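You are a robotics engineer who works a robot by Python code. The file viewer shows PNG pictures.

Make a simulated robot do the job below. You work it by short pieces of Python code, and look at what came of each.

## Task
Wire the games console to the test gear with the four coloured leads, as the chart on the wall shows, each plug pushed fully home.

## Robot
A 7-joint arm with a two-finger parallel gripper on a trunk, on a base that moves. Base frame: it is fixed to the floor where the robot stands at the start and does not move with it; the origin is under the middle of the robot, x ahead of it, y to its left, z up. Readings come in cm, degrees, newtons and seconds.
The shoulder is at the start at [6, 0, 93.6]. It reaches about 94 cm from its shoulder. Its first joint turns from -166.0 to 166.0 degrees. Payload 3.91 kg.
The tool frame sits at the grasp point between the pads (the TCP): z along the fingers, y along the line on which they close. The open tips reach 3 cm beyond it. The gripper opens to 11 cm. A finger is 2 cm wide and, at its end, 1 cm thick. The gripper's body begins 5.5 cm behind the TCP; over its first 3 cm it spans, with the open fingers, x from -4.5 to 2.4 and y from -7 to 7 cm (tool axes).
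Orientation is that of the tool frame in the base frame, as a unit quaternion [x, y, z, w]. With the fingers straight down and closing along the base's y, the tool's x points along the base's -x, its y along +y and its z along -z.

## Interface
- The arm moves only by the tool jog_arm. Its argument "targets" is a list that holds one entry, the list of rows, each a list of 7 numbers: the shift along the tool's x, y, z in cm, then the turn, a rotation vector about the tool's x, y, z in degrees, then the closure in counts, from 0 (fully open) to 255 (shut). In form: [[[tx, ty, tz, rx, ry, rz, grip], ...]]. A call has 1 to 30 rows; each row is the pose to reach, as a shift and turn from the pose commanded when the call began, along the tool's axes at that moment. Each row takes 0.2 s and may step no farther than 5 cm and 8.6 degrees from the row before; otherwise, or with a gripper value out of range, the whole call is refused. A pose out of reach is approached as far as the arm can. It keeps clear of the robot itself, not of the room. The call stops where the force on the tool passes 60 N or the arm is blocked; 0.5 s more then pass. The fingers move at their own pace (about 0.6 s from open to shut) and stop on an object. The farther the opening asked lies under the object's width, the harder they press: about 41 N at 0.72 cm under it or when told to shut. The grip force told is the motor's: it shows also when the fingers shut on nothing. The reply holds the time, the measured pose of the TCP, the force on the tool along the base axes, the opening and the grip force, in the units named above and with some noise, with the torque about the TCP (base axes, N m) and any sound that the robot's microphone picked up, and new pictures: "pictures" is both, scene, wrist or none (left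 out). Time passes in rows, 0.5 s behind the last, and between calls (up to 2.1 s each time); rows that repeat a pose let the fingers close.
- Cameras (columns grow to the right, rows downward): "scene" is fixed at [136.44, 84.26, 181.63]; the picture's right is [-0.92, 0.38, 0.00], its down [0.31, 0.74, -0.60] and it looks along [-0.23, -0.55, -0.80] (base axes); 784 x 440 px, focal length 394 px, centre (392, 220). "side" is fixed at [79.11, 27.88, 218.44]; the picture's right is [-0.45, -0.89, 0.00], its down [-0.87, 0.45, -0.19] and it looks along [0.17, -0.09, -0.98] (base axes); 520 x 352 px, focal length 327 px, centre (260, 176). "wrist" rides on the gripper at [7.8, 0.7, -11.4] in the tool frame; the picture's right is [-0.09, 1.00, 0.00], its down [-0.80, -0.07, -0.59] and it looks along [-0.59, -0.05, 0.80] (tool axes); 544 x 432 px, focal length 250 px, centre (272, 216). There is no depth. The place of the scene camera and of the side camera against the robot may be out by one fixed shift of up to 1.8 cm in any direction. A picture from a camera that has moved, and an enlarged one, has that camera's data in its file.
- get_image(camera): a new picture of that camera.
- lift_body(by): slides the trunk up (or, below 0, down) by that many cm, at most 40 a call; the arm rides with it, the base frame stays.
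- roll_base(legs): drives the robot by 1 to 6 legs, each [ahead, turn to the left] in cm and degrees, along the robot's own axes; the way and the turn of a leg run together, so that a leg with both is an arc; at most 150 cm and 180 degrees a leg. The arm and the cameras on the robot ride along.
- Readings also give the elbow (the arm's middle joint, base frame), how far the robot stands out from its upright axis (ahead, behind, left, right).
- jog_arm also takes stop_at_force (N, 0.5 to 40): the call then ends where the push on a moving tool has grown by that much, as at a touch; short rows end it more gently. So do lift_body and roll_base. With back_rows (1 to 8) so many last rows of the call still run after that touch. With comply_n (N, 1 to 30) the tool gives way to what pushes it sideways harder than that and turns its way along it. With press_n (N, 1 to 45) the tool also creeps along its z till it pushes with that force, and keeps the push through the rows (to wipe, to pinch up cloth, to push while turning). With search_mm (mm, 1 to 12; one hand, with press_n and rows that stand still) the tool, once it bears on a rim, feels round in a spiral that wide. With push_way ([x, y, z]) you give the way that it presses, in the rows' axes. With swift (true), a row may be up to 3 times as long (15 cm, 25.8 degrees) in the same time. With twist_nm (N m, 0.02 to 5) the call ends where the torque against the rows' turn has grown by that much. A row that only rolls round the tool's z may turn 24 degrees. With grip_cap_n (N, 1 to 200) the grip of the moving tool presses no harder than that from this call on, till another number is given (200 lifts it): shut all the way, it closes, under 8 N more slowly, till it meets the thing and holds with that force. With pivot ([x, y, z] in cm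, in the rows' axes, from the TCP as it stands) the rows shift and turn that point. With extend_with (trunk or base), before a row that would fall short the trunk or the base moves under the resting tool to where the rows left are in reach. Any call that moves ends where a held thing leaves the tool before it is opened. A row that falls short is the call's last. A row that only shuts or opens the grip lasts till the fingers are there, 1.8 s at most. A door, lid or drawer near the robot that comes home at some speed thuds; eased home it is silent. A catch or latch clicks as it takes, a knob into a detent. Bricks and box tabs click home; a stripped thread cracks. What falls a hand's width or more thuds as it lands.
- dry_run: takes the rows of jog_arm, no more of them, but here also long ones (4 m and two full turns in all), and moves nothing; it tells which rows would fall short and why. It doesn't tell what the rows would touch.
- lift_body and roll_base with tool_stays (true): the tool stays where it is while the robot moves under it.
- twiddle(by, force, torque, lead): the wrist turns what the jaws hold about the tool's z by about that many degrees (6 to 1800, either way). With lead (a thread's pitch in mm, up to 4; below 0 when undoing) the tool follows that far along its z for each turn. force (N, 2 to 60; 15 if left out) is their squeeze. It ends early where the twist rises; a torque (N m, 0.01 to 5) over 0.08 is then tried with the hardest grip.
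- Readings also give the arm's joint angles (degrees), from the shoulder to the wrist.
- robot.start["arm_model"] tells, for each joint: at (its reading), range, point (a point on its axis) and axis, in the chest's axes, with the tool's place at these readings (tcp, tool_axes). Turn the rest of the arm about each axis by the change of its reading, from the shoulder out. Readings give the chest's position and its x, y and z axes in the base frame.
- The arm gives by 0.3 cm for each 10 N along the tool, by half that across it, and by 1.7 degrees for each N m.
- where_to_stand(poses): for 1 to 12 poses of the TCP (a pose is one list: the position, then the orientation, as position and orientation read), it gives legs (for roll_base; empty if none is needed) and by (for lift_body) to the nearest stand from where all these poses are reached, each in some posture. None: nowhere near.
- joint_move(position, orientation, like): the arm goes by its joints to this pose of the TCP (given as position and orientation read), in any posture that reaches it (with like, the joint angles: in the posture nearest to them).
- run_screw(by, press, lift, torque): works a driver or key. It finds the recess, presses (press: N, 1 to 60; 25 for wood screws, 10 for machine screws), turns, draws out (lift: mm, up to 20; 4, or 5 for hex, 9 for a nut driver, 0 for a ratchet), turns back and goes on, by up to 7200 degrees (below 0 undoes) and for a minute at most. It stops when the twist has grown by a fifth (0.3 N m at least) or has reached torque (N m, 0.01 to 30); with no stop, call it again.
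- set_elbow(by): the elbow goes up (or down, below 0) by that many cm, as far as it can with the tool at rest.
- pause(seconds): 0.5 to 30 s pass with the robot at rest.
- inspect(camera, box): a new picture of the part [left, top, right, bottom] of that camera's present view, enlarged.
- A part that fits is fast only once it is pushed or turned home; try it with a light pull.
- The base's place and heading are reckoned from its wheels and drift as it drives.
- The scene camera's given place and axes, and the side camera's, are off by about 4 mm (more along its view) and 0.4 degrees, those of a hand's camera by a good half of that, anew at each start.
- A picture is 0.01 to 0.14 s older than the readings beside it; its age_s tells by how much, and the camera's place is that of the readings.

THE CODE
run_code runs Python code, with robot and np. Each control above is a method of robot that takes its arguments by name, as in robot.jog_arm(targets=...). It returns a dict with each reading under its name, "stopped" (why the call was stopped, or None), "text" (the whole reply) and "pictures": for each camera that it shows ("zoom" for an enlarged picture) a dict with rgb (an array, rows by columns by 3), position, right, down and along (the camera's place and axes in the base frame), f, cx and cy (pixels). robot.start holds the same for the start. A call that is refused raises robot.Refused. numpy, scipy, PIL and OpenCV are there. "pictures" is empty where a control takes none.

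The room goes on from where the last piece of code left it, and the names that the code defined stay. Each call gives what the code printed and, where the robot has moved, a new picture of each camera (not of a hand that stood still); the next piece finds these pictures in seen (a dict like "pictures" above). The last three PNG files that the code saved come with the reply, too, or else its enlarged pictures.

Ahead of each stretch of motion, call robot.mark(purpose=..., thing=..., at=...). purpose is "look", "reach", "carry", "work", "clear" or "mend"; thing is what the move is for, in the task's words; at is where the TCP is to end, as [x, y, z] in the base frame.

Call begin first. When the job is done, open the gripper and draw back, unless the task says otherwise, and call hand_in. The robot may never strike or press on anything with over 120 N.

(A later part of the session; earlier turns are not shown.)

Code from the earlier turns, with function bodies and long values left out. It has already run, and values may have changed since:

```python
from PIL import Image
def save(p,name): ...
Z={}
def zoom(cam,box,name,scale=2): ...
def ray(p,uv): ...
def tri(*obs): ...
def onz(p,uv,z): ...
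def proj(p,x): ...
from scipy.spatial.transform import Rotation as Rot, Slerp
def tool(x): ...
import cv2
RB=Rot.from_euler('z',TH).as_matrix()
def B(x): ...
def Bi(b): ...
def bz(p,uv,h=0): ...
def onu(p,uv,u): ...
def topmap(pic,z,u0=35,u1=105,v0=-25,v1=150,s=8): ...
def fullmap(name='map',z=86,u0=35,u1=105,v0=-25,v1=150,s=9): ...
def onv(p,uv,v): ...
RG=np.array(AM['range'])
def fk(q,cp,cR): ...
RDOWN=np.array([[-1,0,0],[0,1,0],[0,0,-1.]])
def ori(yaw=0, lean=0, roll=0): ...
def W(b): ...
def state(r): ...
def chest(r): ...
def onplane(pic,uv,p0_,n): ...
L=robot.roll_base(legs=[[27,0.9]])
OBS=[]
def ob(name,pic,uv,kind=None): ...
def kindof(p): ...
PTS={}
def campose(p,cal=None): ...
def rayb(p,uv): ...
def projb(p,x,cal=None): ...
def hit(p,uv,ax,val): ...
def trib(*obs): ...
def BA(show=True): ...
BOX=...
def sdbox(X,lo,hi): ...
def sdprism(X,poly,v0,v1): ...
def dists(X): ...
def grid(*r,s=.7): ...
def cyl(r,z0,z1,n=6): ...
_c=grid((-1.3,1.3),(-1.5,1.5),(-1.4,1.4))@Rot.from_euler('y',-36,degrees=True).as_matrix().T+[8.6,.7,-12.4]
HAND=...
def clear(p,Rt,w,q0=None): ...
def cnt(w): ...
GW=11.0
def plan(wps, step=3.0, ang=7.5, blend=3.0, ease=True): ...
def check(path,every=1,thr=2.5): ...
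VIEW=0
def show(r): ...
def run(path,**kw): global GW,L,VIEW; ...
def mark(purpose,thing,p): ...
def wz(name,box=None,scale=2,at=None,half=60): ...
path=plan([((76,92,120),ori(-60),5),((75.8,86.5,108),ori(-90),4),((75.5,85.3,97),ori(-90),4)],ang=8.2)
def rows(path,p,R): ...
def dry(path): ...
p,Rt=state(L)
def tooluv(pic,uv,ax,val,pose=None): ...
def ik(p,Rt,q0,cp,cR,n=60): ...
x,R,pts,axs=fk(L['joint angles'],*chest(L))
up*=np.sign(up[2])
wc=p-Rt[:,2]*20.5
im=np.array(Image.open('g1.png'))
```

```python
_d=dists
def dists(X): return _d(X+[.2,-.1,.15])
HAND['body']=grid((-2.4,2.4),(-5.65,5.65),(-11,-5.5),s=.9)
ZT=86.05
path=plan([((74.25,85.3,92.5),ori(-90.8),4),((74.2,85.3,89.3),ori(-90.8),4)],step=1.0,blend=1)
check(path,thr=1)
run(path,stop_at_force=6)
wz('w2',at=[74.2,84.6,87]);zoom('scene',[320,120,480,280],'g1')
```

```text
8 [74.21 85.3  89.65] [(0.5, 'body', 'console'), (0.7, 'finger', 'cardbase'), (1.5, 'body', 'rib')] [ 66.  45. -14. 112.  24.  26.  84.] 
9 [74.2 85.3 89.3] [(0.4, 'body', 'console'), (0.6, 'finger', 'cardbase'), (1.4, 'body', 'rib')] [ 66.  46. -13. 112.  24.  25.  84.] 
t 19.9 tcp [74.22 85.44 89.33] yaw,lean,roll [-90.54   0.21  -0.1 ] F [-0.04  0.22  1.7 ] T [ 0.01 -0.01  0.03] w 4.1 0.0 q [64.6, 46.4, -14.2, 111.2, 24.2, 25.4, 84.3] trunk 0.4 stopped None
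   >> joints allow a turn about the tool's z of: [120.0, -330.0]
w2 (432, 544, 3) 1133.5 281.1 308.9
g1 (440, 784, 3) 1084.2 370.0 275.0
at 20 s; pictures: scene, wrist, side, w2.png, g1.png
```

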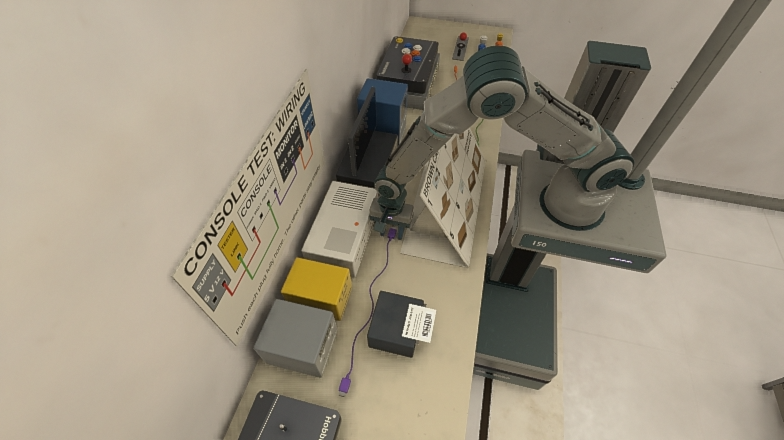

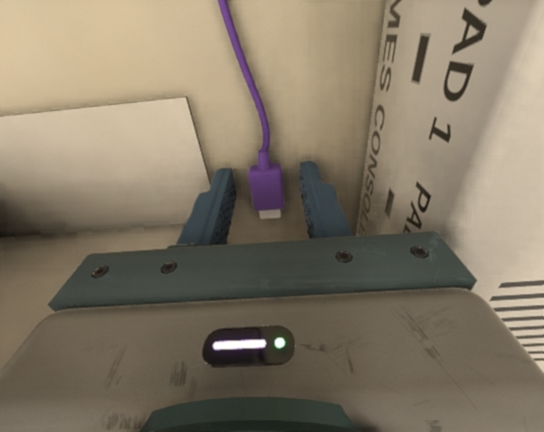

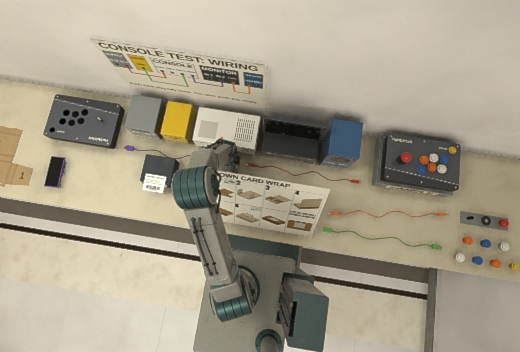

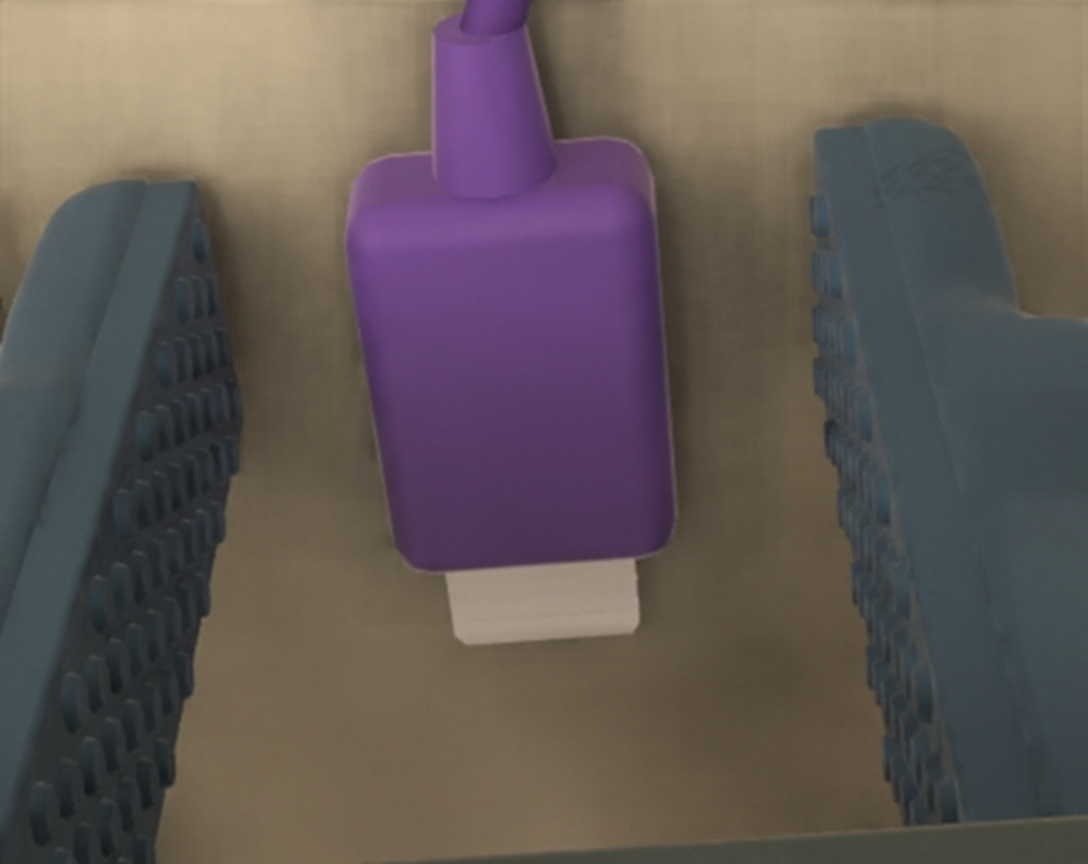

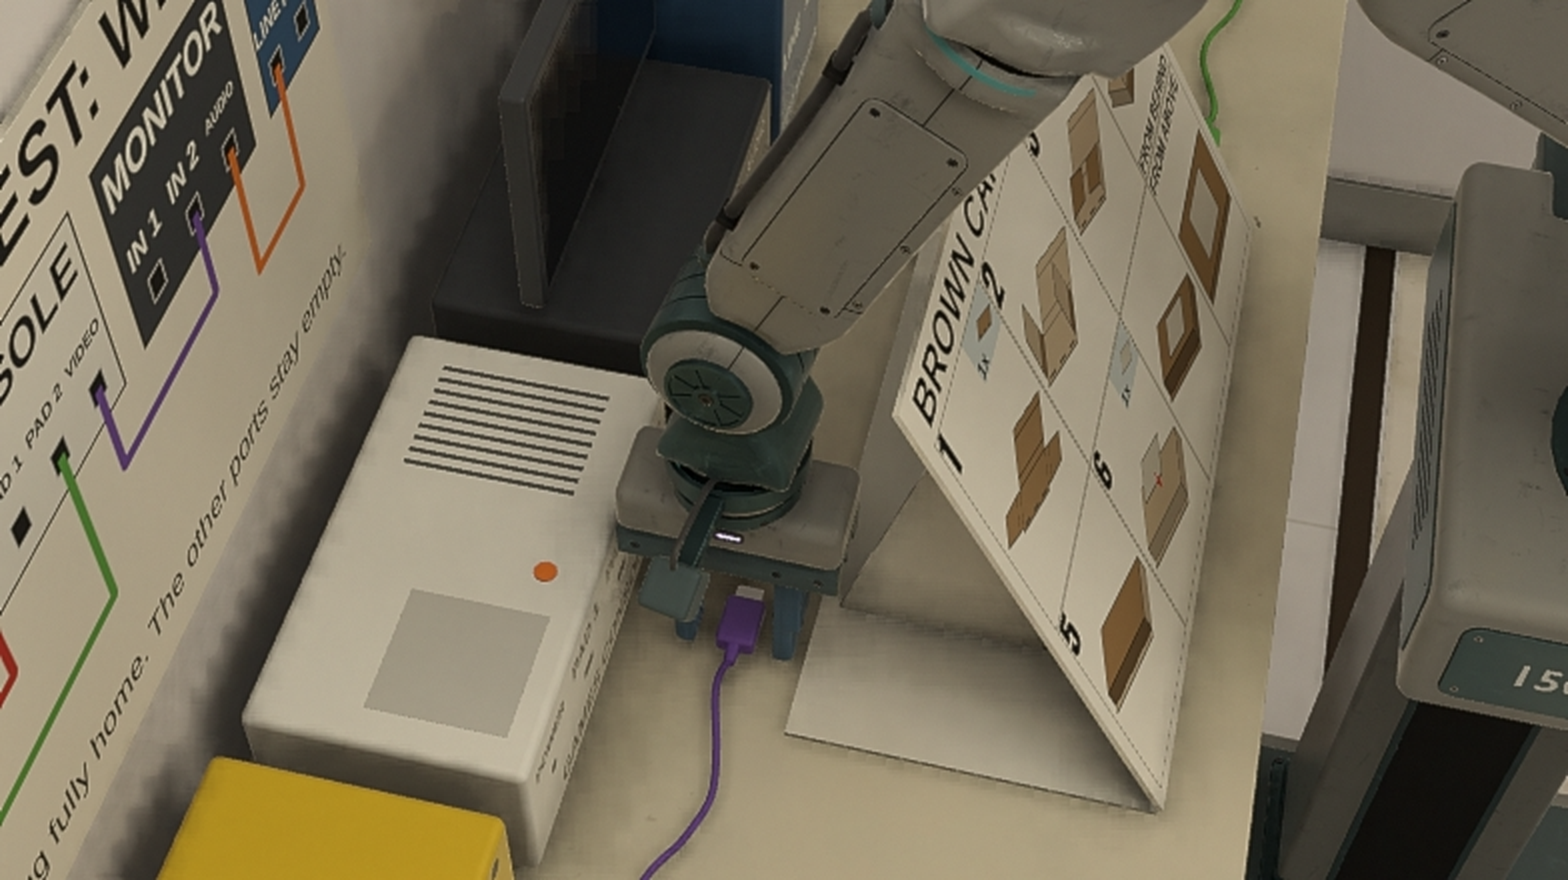

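```python
Z['pu_before']=Z['w2'];POSE_pu=state(L)
wz('w3',[240,20,500,226]);wz('w4',[150,60,250,139])
def grip(w,**kw):
    global L,GW
    L=robot.jog_arm(targets=[[[0,0,0,0,0,0,cnt(w)]]],**kw);GW=w;show(L)
grip(0)
wz('w2',at=[74.2,84.6,87])
```

```text
w3 (432, 544, 3) 523.1 67.0 410.6
w4 (432, 544, 3) 1360.2 663.7 849.8
t 20.5 tcp [74.16 85.43 89.29] yaw,lean,roll [-90.54   0.15   0.05] F [-1.07 -1.41 -0.2 ] T [-0.03  0.02 -0.01] w 1.98 41.2 q [64.6, 46.3, -14.2, 111.3, 24.1, 25.4, 84.4] trunk 0.4 stopped None
   >> mean force: [-0.18, 0.01, -0.04]
   >> joints allow a turn about the tool's z of: [120.0, -330.0]
w2 (432, 544, 3) 1125.1 281.0 310.5
at 21 s; pictures: scene, wrist, side, w3.png, w4.png, w2.png
```

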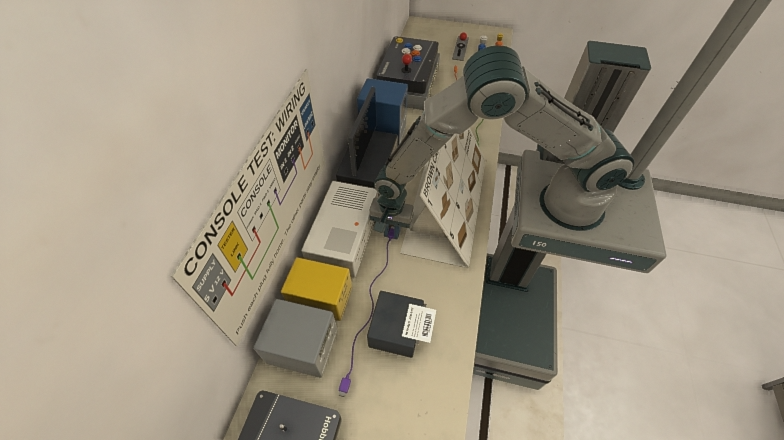

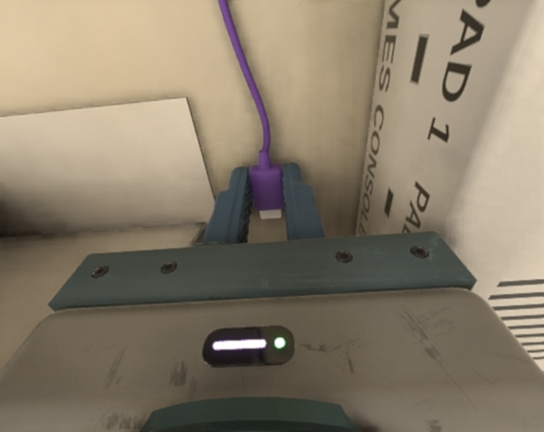

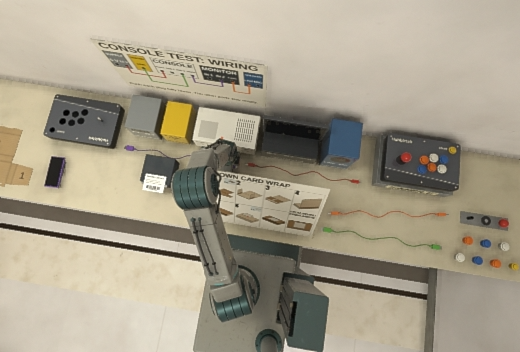

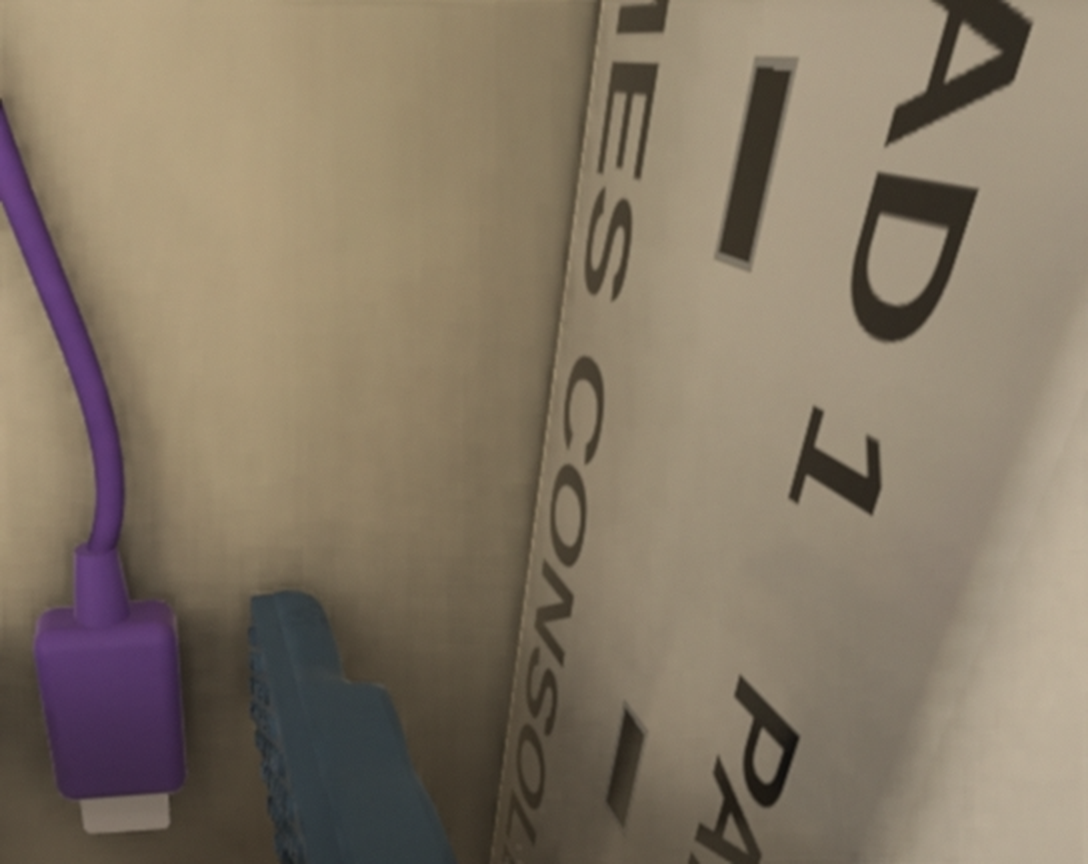

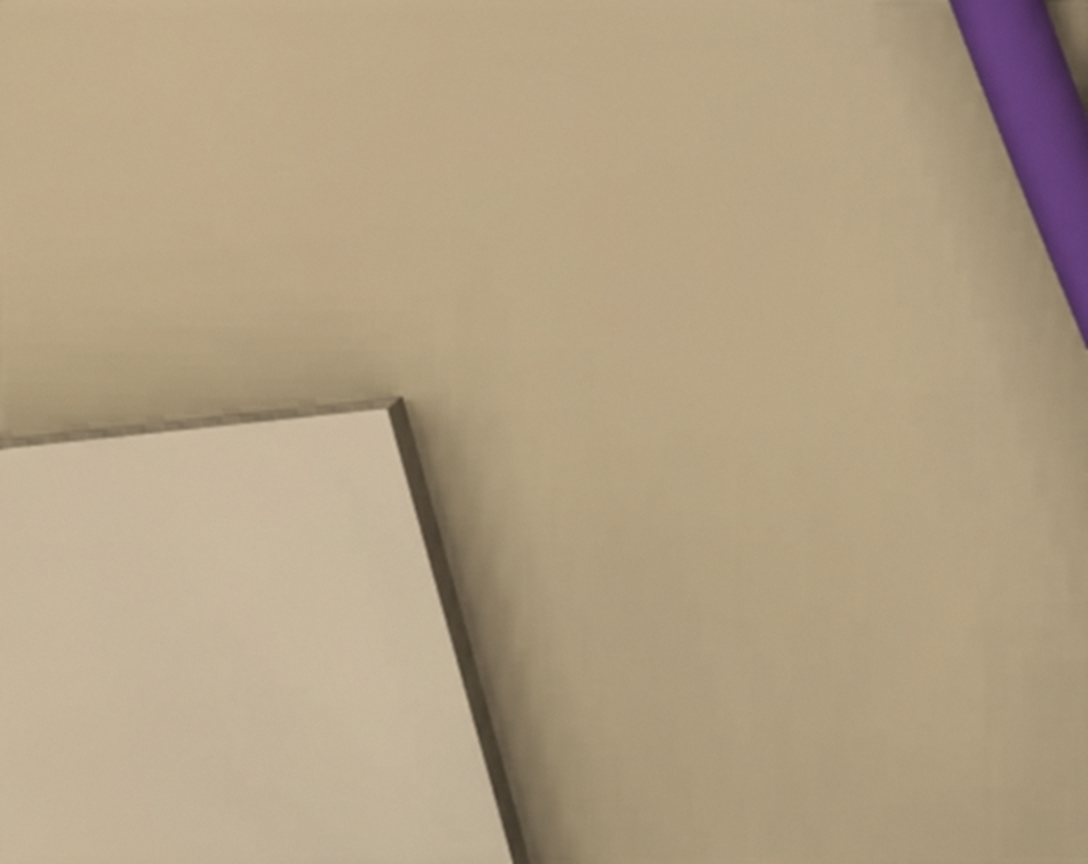

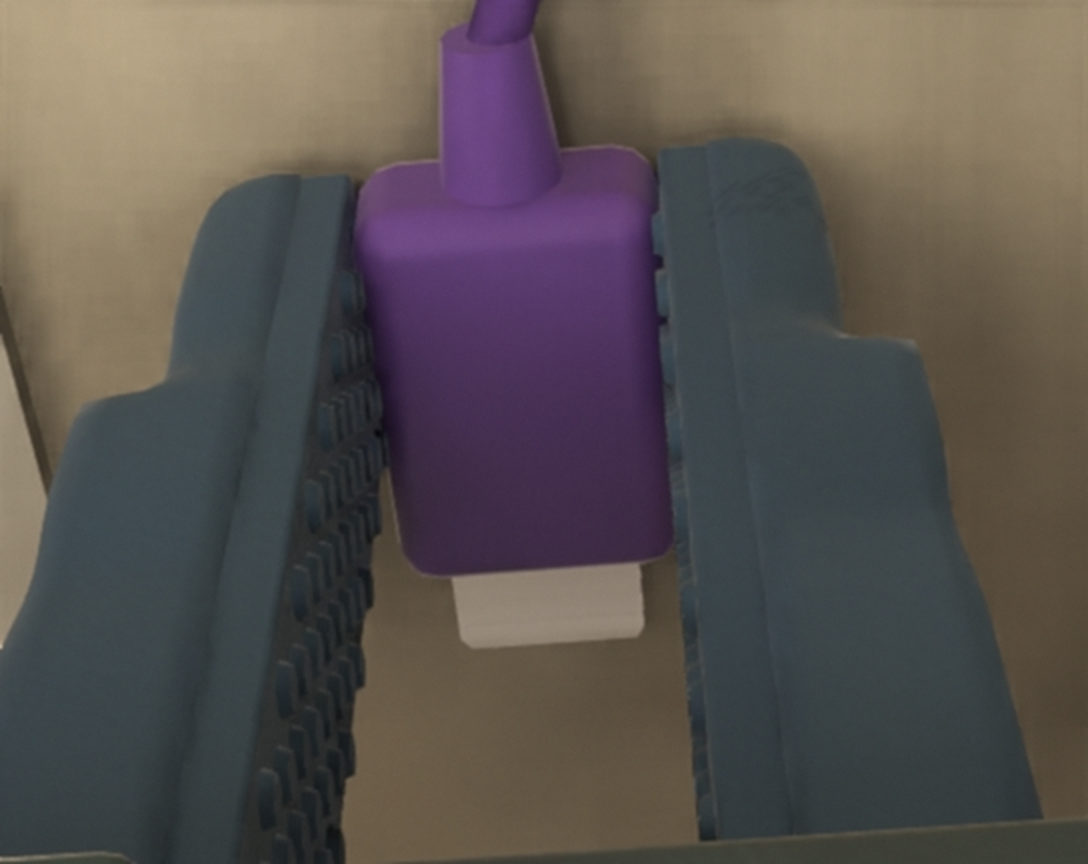

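```python
ob('PAD1','w3',(753.5,170));ob('PAD2','w3',(626,768));ob('cbase','w4',(388,408));ob('cbase','wv',(194.6,75.4));Z['wv']['view']=1;OBS[-1][2]['view']=1
ob('puB','pu_before',(520,410))
BA()
print('IN2',hit('c3',(152,326),2,90.55),'IN1',hit('c2',(997,411),2,90.55),'AUDIO',hit('c3',(346,356),2,90.55),'LINE',hit('c3',(617,399),2,90.55))
p,Rt=state(L)
for z in (2.45,2.55,2.65): print(z,[tooluv('w2',uv,2,z) for uv in [(468,648),(636,638)]])
path=plan([((75.2,84,93.6),ori(-88)),((76,73,94.2),ori(-60)),((76.4,62.7,93.3),ori(0))],step=2.2,ang=6,blend=2.5)
print(len(path));check(path);dry(path)
```

```text
{'side': array([-0.37, -0.2 ,  0.52,  0.11, -0.09, -0.36]), 'scene': array([-0.8 ,  0.15, -0.29,  0.3 , -0.05, -0.15]), 'wrist': array([ 0.28,  0.06,  0.08, -0.  ,  0.1 ,  0.  ])} [-0.38 -0.13  0.09  0.28]
5V [ 80.02 124.47  90.53] [0.7, 0.2, 1.0]
12V [ 80.09 118.87  90.45] [0.7, 0.5]
POWER [80.22 97.74 90.51] [0.4, 0.5, 0.3]
PAD1 [80.27 91.73 90.34] [1.1, 0.4, 1.7, 0.7, 0.7]
PAD2 [80.31 85.74 90.35] [1.6, 0.9, 1.5, 1.0]
VIDEO [80.32 79.79 90.55] [0.1, 0.1]
dot [82.82 89.76 94.78] [0.3, 0.8, 1.0, 0.7]
sq1 [81.76 99.22 94.81] [0.5, 0.7, 0.5]
sq2 [81.83 92.24 94.69] [0.4, 0.8, 1.8, 0.3]
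sq3 [88.75 92.3  94.76] [0.5, 0.8, 0.4]
sq4 [88.68 99.26 94.85] [0.7, 0.7, 1.2]
puB [74.17 85.01 87.22] [2.2, 1.2, 2.2, 1.5]
reA [75.86 79.44 86.87] [0.8, 1.6, 1.8]
reB [76.17 32.05 87.21] [0.2, 0.2]
cardTL [ 66.4   90.59 112.3 ] [0.2, 0.8, 0.2]
cardTR [ 66.4   48.78 112.42] [0.1, 0.1]
LINK [ 80.07 108.63  90.73] [0.1, 0.1]
cbase [70.46 90.69 86.32] [0.2, 0.2, 0.1, 0.6]
IN2 [80.4  62.87 90.55] IN1 [80.34 69.7  90.55] AUDIO [80.47 56.11 90.55] LINE [80.53 46.69 90.55]
2.45 [array([-2.75, -0.68,  2.45]), array([-2.76,  0.62,  2.45])]
2.55 [array([-2.82, -0.69,  2.55]), array([-2.84,  0.61,  2.55])]
2.65 [array([-2.9 , -0.7 ,  2.65]), array([-2.91,  0.61,  2.65])]
20
0 [74.33 85.2  89.98] [(0.7, 'body', 'console'), (1.7, 'body', 'rib'), (2.1, 'finger', 'cardbase')] [ 65.  45. -14. 112.  24.  26.  84.] 
1 [74.66 84.75 91.35] [(2.0, 'body', 'console'), (2.4, 'body', 'rib'), (3.0, 'finger', 'cardbase')] [ 65.  44. -15. 111.  23.  28.  83.] 
4 [75.48 80.21 93.81] [(2.4, 'finger', 'console'), (3.5, 'body', 'rib'), (4.5, 'body', 'console')] [ 72.  40. -13. 112.  18.  30.  71.] 
5 [75.63 78.14 93.92] [(2.2, 'finger', 'console'), (4.6, 'body', 'console'), (4.6, 'finger', 'monitor')] [ 76.  40. -12. 112.  16.  30.  64.] 
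6 [75.78 76.07 94.03] [(2.0, 'finger', 'console'), (3.0, 'finger', 'monitor'), (3.7, 'body', 'screen')] [ 80.  40. -10. 112.  14.  30.  58.] 
7 [75.91 74.16 94.12] [(2.0, 'finger', 'monitor'), (2.6, 'finger', 'console'), (3.1, 'body', 'screen')] [ 83.  40.  -9. 112.  12.  30.  52.] 
8 [76.   72.64 94.13] [(1.9, 'finger', 'monitor'), (2.9, 'body', 'screen'), (3.3, 'finger', 'console')] [ 86.  40.  -8. 111.  10.  30.  46.] 
9 [76.06 71.53 94.07] [(1.9, 'finger', 'monitor'), (3.0, 'body', 'screen'), (4.0, 'finger', 'console')] [ 89.  40.  -6. 111.   8.  30.  41.] 
10 [76.1  70.55 93.99] [(1.9, 'finger', 'monitor'), (3.2, 'body', 'screen'), (4.0, 'cam', 'card')] [ 91.  40.  -5. 111.   7.  30.  36.] 
11 [76.13 69.58 93.9 ] [(2.0, 'finger', 'monitor'), (3.4, 'body', 'screen'), (3.5, 'cam', 'card')] [ 93.  40.  -3. 111.   5.  30.  31.] 
12 [76.17 68.61 93.82] [(2.1, 'finger', 'monitor'), (3.1, 'cam', 'card'), (3.7, 'body', 'screen')] [ 96.  40.  -2. 110.   3.  30.  25.] 
13 [76.21 67.63 93.73] [(2.2, 'finger', 'monitor'), (2.8, 'cam', 'card'), (3.4, 'cam', 'rib')] [ 98.  40.  -0. 110.   1.  30.  20.] 
14 [76.25 66.66 93.65] [(2.3, 'finger', 'monitor'), (2.5, 'cam', 'card'), (2.5, 'cam', 'rib')] [100.  41.   1. 110.  -1.  30.  15.] 
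15 [76.28 65.69 93.56] [(2.4, 'cam', 'card'), (2.4, 'finger', 'monitor'), (2.5, 'cam', 'rib')] [102.  41.   3. 109.  -3.  30.  10.] 
16 [76.32 64.72 93.48] [(2.3, 'cam', 'card'), (2.6, 'finger', 'monitor'), (2.7, 'cam', 'rib')] [105.  41.   4. 109.  -5.  30.   5.] 
17 [76.36 63.74 93.39] [(2.3, 'cam', 'card'), (2.8, 'finger', 'monitor'), (3.3, 'cam', 'rib')] [107.  42.   5. 108.  -7.  30.  -1.] 
18 [76.39 63.05 93.33] [(2.4, 'cam', 'card'), (2.9, 'finger', 'monitor'), (4.1, 'motor', 'screen')] [109.  42.   6. 108.  -8.  31.  -4.] 
19 [76.4 62.7 93.3] [(2.4, 'cam', 'card'), (2.9, 'finger', 'monitor'), (4.1, 'motor', 'screen')] [109.  42.   7. 108.  -9.  31.  -6.] 
dry: every row is in reach
at 21 s; pictures: scene, wrist, side
```

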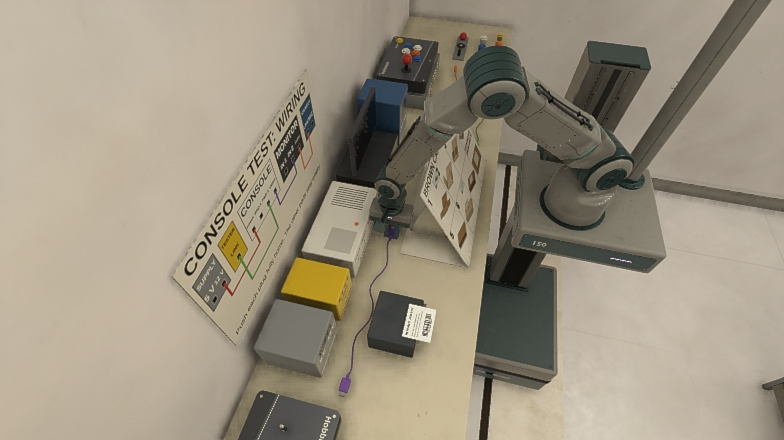

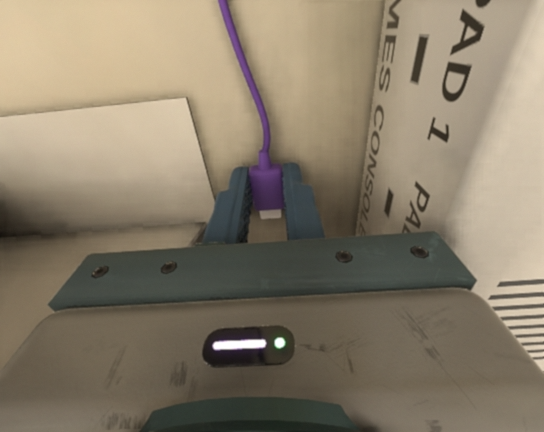

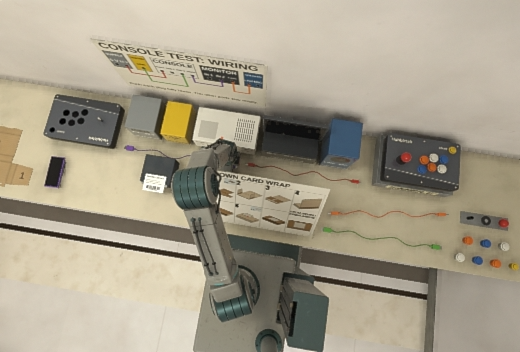

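```python
mark('carry','purple plug to monitor IN 2',[76.4,62.75,93.1])
path=plan([((75.2,84,93.6),ori(-88)),((76,73,94.2),ori(-60)),((76.4,62.75,93.1),ori(0.3))],step=2.2,ang=6,blend=2.5)
run(path)
def hz(name='w2',box=[222,160,318,236]): return wz(name,box)
hz();zoom('scene',[310,130,480,350],'g1');zoom('side',[150,110,350,210],'g2')
```

```text
t 25.0 tcp [76.3  62.85 92.94] yaw,lean,roll [ 0.33  0.29 -0.15] F [-0.5  0.  -0.7] T [ 0.02 -0.02 -0.01] w 1.98 41.2 q [108.4, 42.3, 6.4, 108.4, -8.9, 29.6, -5.7] trunk 0.4 stopped None
   >> joints allow a turn about the tool's z of: [240.0, -200.0]
w2 (432, 544, 3) 1416.8 283.3 318.0
g1 (440, 784, 3) 788.5 386.0 180.0
g2 (352, 520, 3) 850.1 286.0 217.6
at 25 s; pictures: scene, wrist, side, w2.png, g1.png, g2.png
```

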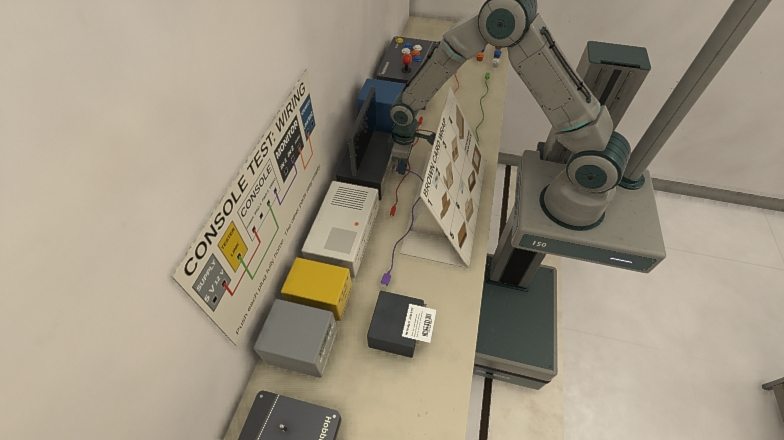

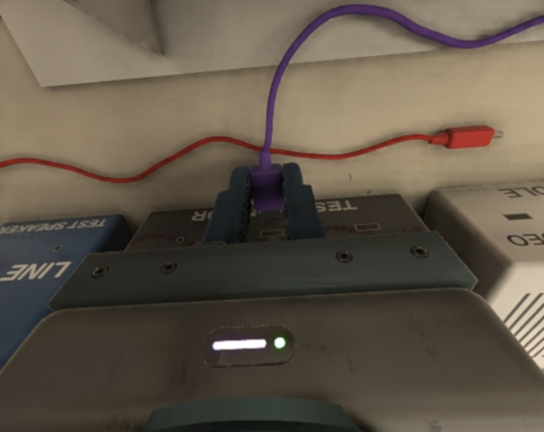

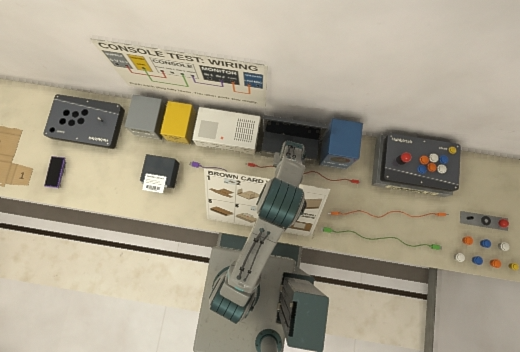

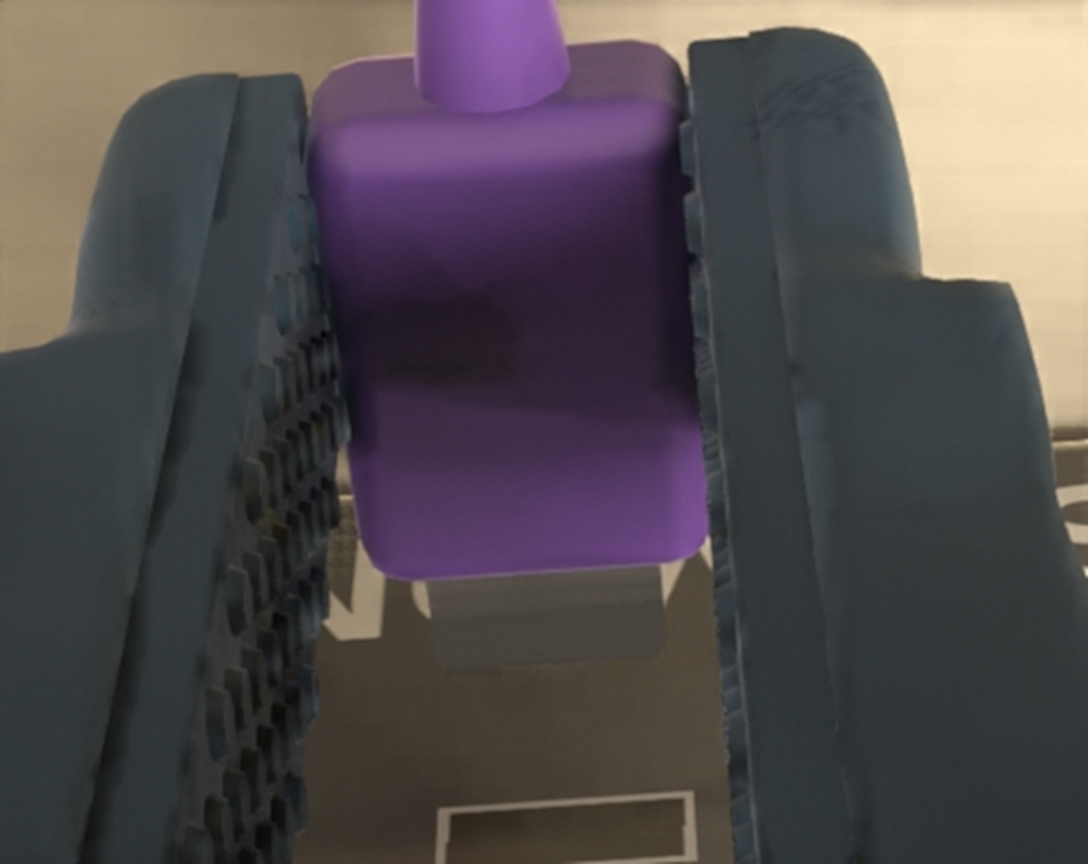

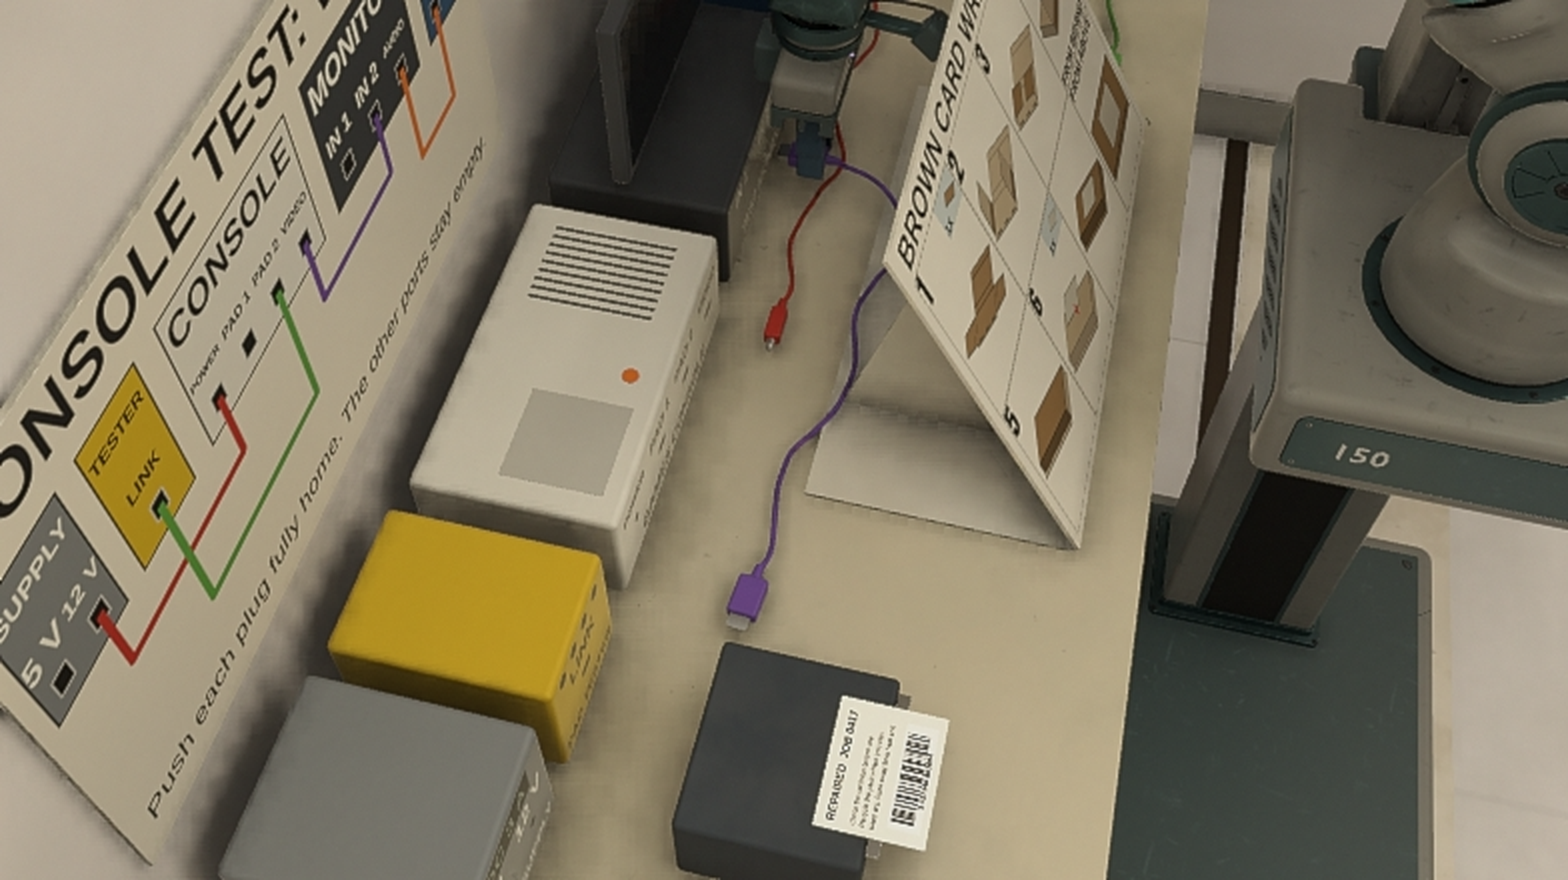

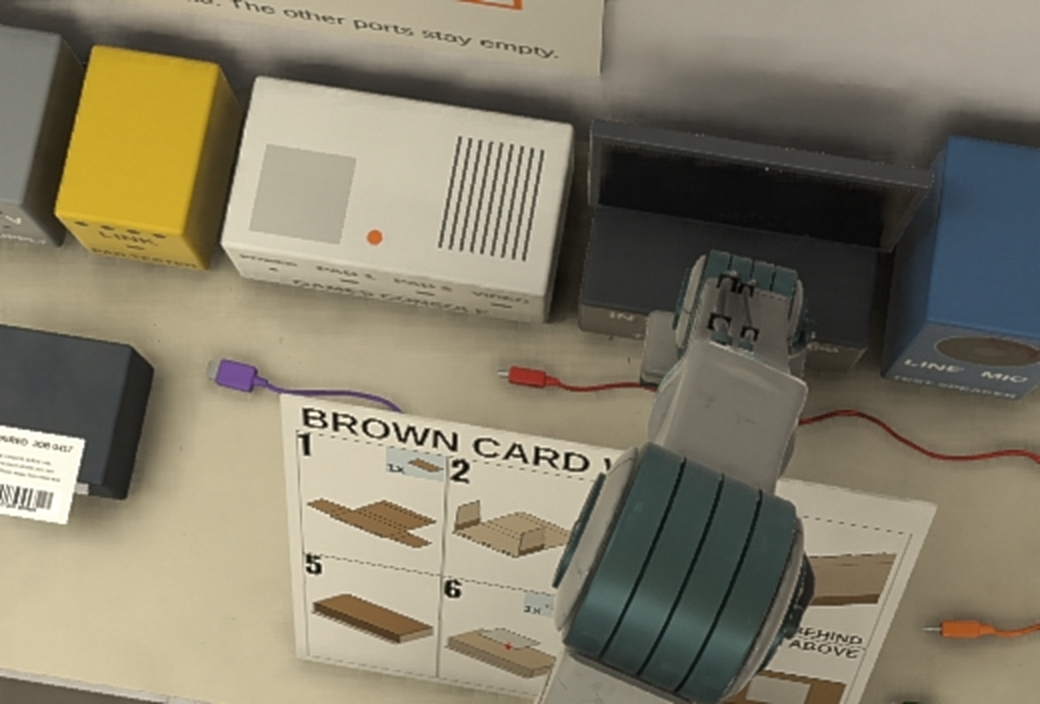

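```python
def tile(names,out='t'):
    ims=[Image.open(n+'.png') for n in names]
    im=Image.new('RGB',(sum(i.width for i in ims),max(i.height for i in ims)));x=0
    for i in ims: im.paste(i,(x,0));x+=i.width
    im.save(out+'.png')
wz('v3a',[225,180,321,256]);wz('v3b',[340,110,544,272]);wz('v3c',[20,170,200,313])
```

```text
v3a (432, 544, 3) 1416.8 266.3 204.7
v3b (432, 544, 3) 666.8 -181.3 282.7
v3c (432, 544, 3) 755.3 761.4 139.0
at 25 s; pictures: v3a.png, v3b.png, v3c.png
```

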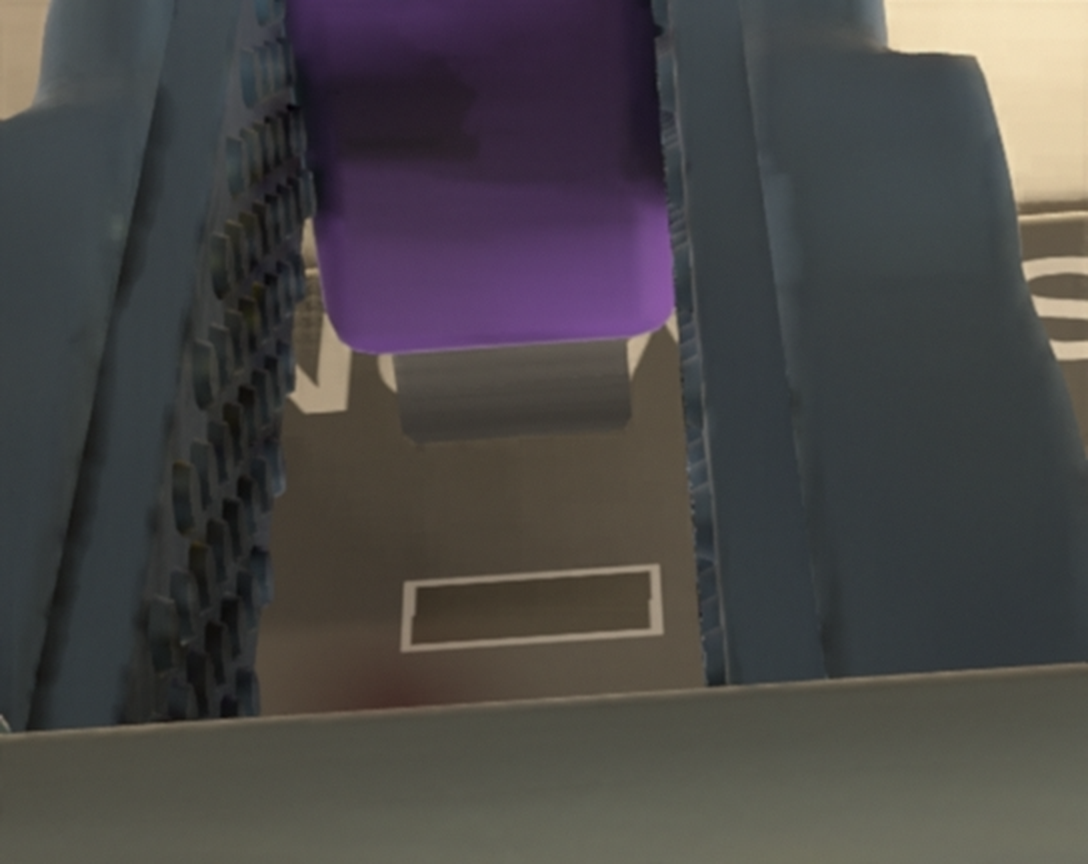

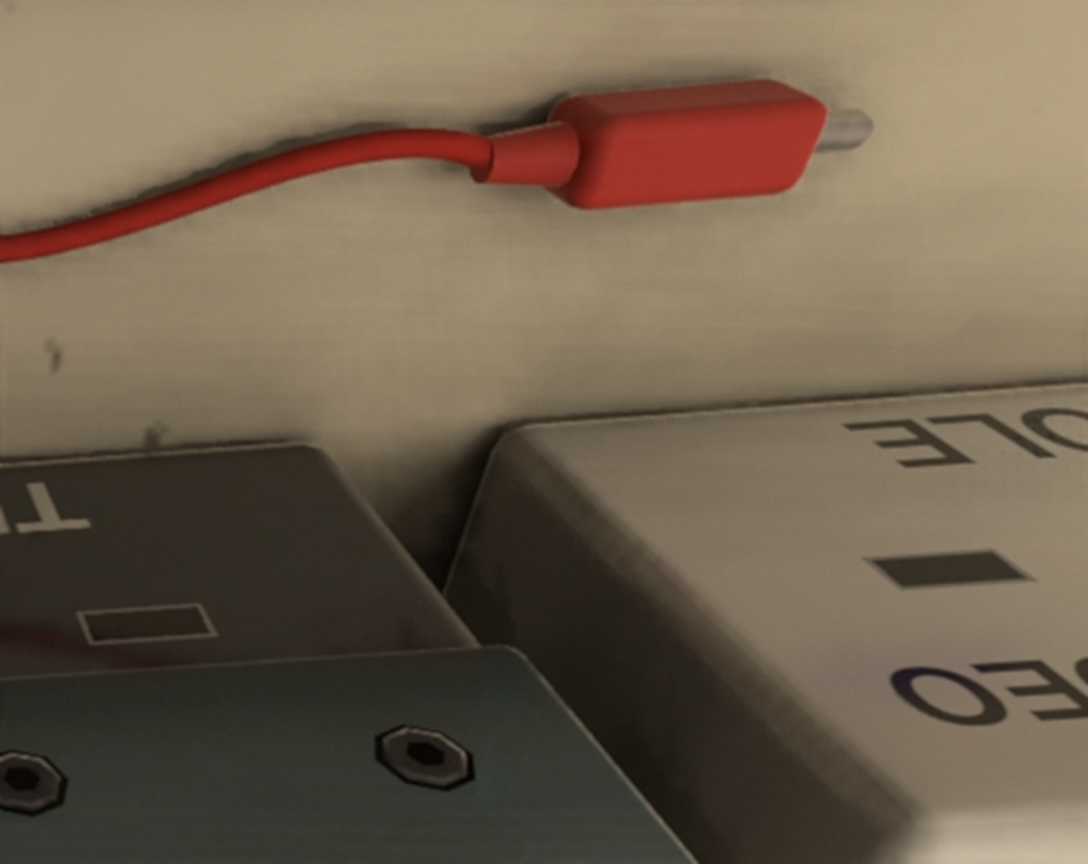

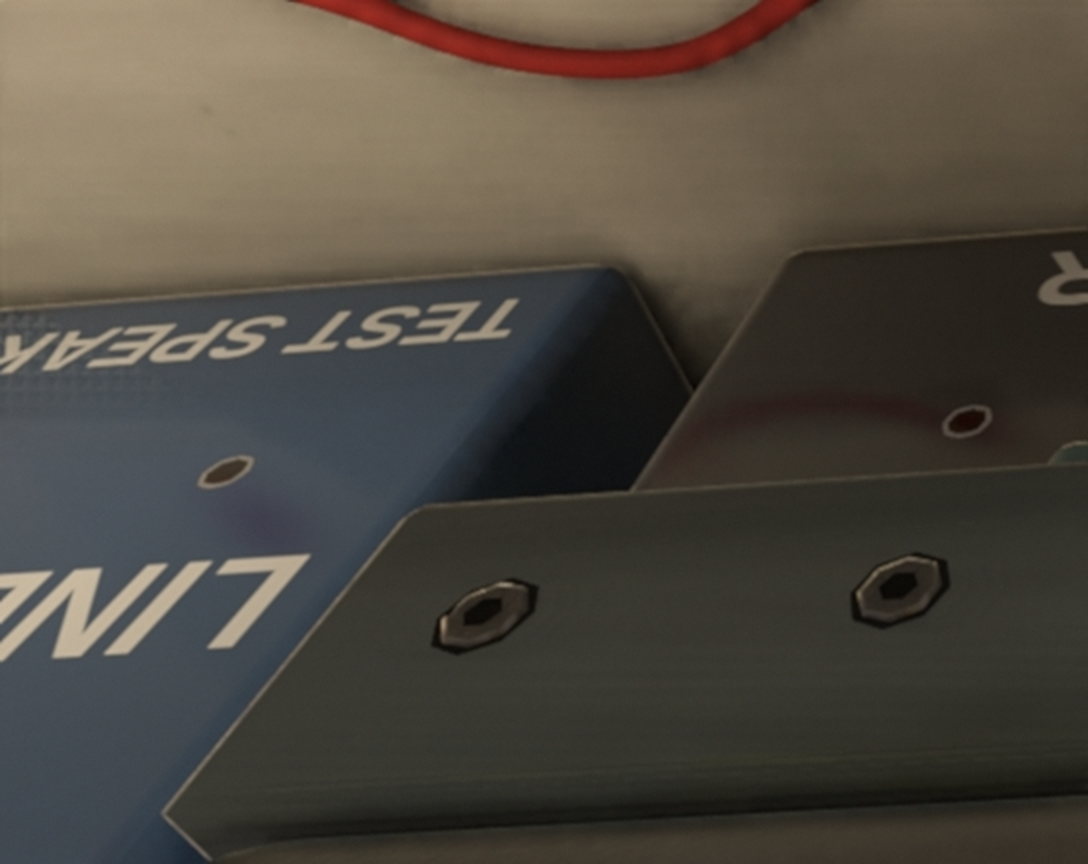

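```python
ob('IN2','v3a',(532,608));ob('IN2','c3',(152,326));ob('IN1','v3b',(147.5,624));ob('IN1','c2',(997,411));ob('VIDEO','v3b',(949,569));ob('LINE','v3c',(226,472));ob('LINE','c3',(617,399));ob('AUDIO','v3c',(967,421));ob('AUDIO','c3',(346,356))
ob('spot1','v3b',(155,436));ob('spot1','c2',(953,437));ob('spot2','v3b',(54,355));ob('spot2','c2',(993,486));ob('spot2','s3',(490,850))
OBS[:]=[o for o in OBS if o[0] not in('puB','reA')]
BA()
p,Rt=state(L)
for z in (2.45,2.55,2.65): print(z,[tooluv('v3a',uv,2,z) for uv in [(414,443),(626,429)]])
print([hit('v3a',uv,0,PTS['IN2'][0]) for uv in [(404,581),(659,564),(663,634),(401,652)]])
print('edge',[hit(a,uv,2,86.1) for a,uv in [('v3b',(0,463)),('v3b',(300,445)),('v3b',(540,423)),('v3b',(1080,384)),('v3c',(0,312)),('v3c',(590,265)),('v3c',(810,250)),('v3c',(1085,229))]])
print(Rt.T@(PTS['IN2']-p))
```

```text
{'side': array([-0.49, -0.12,  1.07,  0.08, -0.01, -0.32]), 'scene': array([-0.82, -0.04,  0.19,  0.05, -0.09, -0.12]), 'wrist': array([ 0.3 ,  0.03,  0.09, -0.04,  0.1 , -0.01])} [-0.48 -0.17  0.53  0.23]
5V [ 80.08 124.56  90.47] [0.3, 0.1, 0.5]
12V [ 80.13 118.95  90.4 ] [0.5, 0.3]
POWER [80.26 97.75 90.41] [0.5, 0.4, 0.1]
PAD1 [80.32 91.73 90.24] [0.7, 0.4, 1.7, 0.9, 0.5]
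PAD2 [80.34 85.72 90.28] [0.8, 0.8, 0.6, 0.1]
VIDEO [80.36 79.74 90.41] [0.6, 0.8, 0.3]
dot [82.86 89.76 94.69] [0.6, 1.0, 1.0, 0.9]
sq1 [81.8  99.23 94.75] [0.5, 0.6, 0.3]
sq2 [81.87 92.25 94.62] [0.9, 0.8, 1.7, 0.3]
sq3 [88.82 92.3  94.67] [0.4, 0.8, 0.7]
sq4 [88.75 99.27 94.78] [0.7, 0.5, 1.0]
reB [76.24 31.59 86.62] [0.4, 0.4]
cardTL [ 66.35  90.6  112.38] [0.1, 1.3, 0.4]
cardTR [ 66.37  48.55 112.22] [0.0, 0.1]
LINK [ 80.1  108.67  90.67] [0.2, 0.1]
cbase [70.44 90.67 86.23] [1.1, 1.5, 0.3, 0.4]
IN2 [80.38 62.74 90.52] [0.1, 0.7]
IN1 [80.36 69.53 90.49] [0.4, 1.2]
LINE [80.49 46.44 90.5 ] [0.1, 0.4]
AUDIO [80.47 55.91 90.45] [0.1, 0.3]
spot1 [80.35 71.01 85.96] [0.1, 0.2]
spot2 [78.8  69.28 85.89] [0.7, 0.6, 1.4]
2.45 [array([-2.7 , -0.73,  2.45]), array([-2.71,  0.56,  2.45])]
2.55 [array([-2.78, -0.74,  2.55]), array([-2.79,  0.56,  2.55])]
2.65 [array([-2.85, -0.75,  2.65]), array([-2.86,  0.56,  2.65])]
[array([80.38, 61.9 , 90.17]), array([80.38, 63.55, 90.17]), array([80.38, 63.56, 90.85]), array([80.38, 61.91, 90.86])]
edge [array([80.56, 68.55, 86.1 ]), array([80.62, 73.26, 86.1 ]), array([80.52, 76.93, 86.1 ]), array([80.5 , 84.97, 86.1 ]), array([80.82, 39.44, 86.1 ]), array([80.71, 48.8 , 86.1 ]), array([80.72, 52.16, 86.1 ]), array([80.69, 56.3 , 86.1 ])]
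[-4.07 -0.13  2.44]
at 25 s; pictures: none, as the robot has not moved
```

```python
_show=show
def show(r):
    _show(r)
    if 'mean force' in r: print('   mean F (bench)',RB.T@np.array(r['mean force']))
def insert_path(seat,Rg,depth,gap=.25,over=.1,w=0):
    p,R=state(L);d=np.array([1,0.004,0]);a=np.array(seat)-d*(depth+gap)
    n=max(2,int(np.ceil(np.linalg.norm(a-p)/.3)));sl=Slerp([0,1],Rot.from_matrix([R,Rg]))
    path=[(p+(a-p)*t,sl(t).as_matrix(),w) for t in np.linspace(0,1,n+1)[1:]]
    m=int(np.ceil((depth+gap+over)/.1))
    return path+[(a+d*(depth+gap+over)*t,Rg,w) for t in np.linspace(0,1,m+1)[1:]]
seat=[78.45,62.82,93.26]
mark('work','purple plug into monitor IN 2',seat)
run(insert_path(seat,ori(.3),.9),stop_at_force=7)
HB=[225,172,321,248]
wz('w2',HB)
```

```text
t 27.0 tcp [77.52 62.58 93.28] yaw,lean,roll [ 0.08 -0.18  0.18] F [ 0.22 -0.46 -0.5 ] T [ 0.01 -0.01 -0.01] w 1.98 41.2 q [108.4, 43.1, 6.8, 105.4, -8.4, 32.3, -6.1] trunk 0.5 stopped stopped in row 8: the force on the tool changed by as much as was asked; the commanded pose now lies on the row's line, as far along as the tool got
   >> joints allow a turn about the tool's z of: [230.0, -200.0]
   >> stopped in row 8: the force on the tool changed by as much as was asked; the commanded pose now lies on the row's line, as far along as the tool got
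w2 (432, 544, 3) 1416.8 266.3 250.0
at 27 s; pictures: scene, wrist, side, w2.png
```

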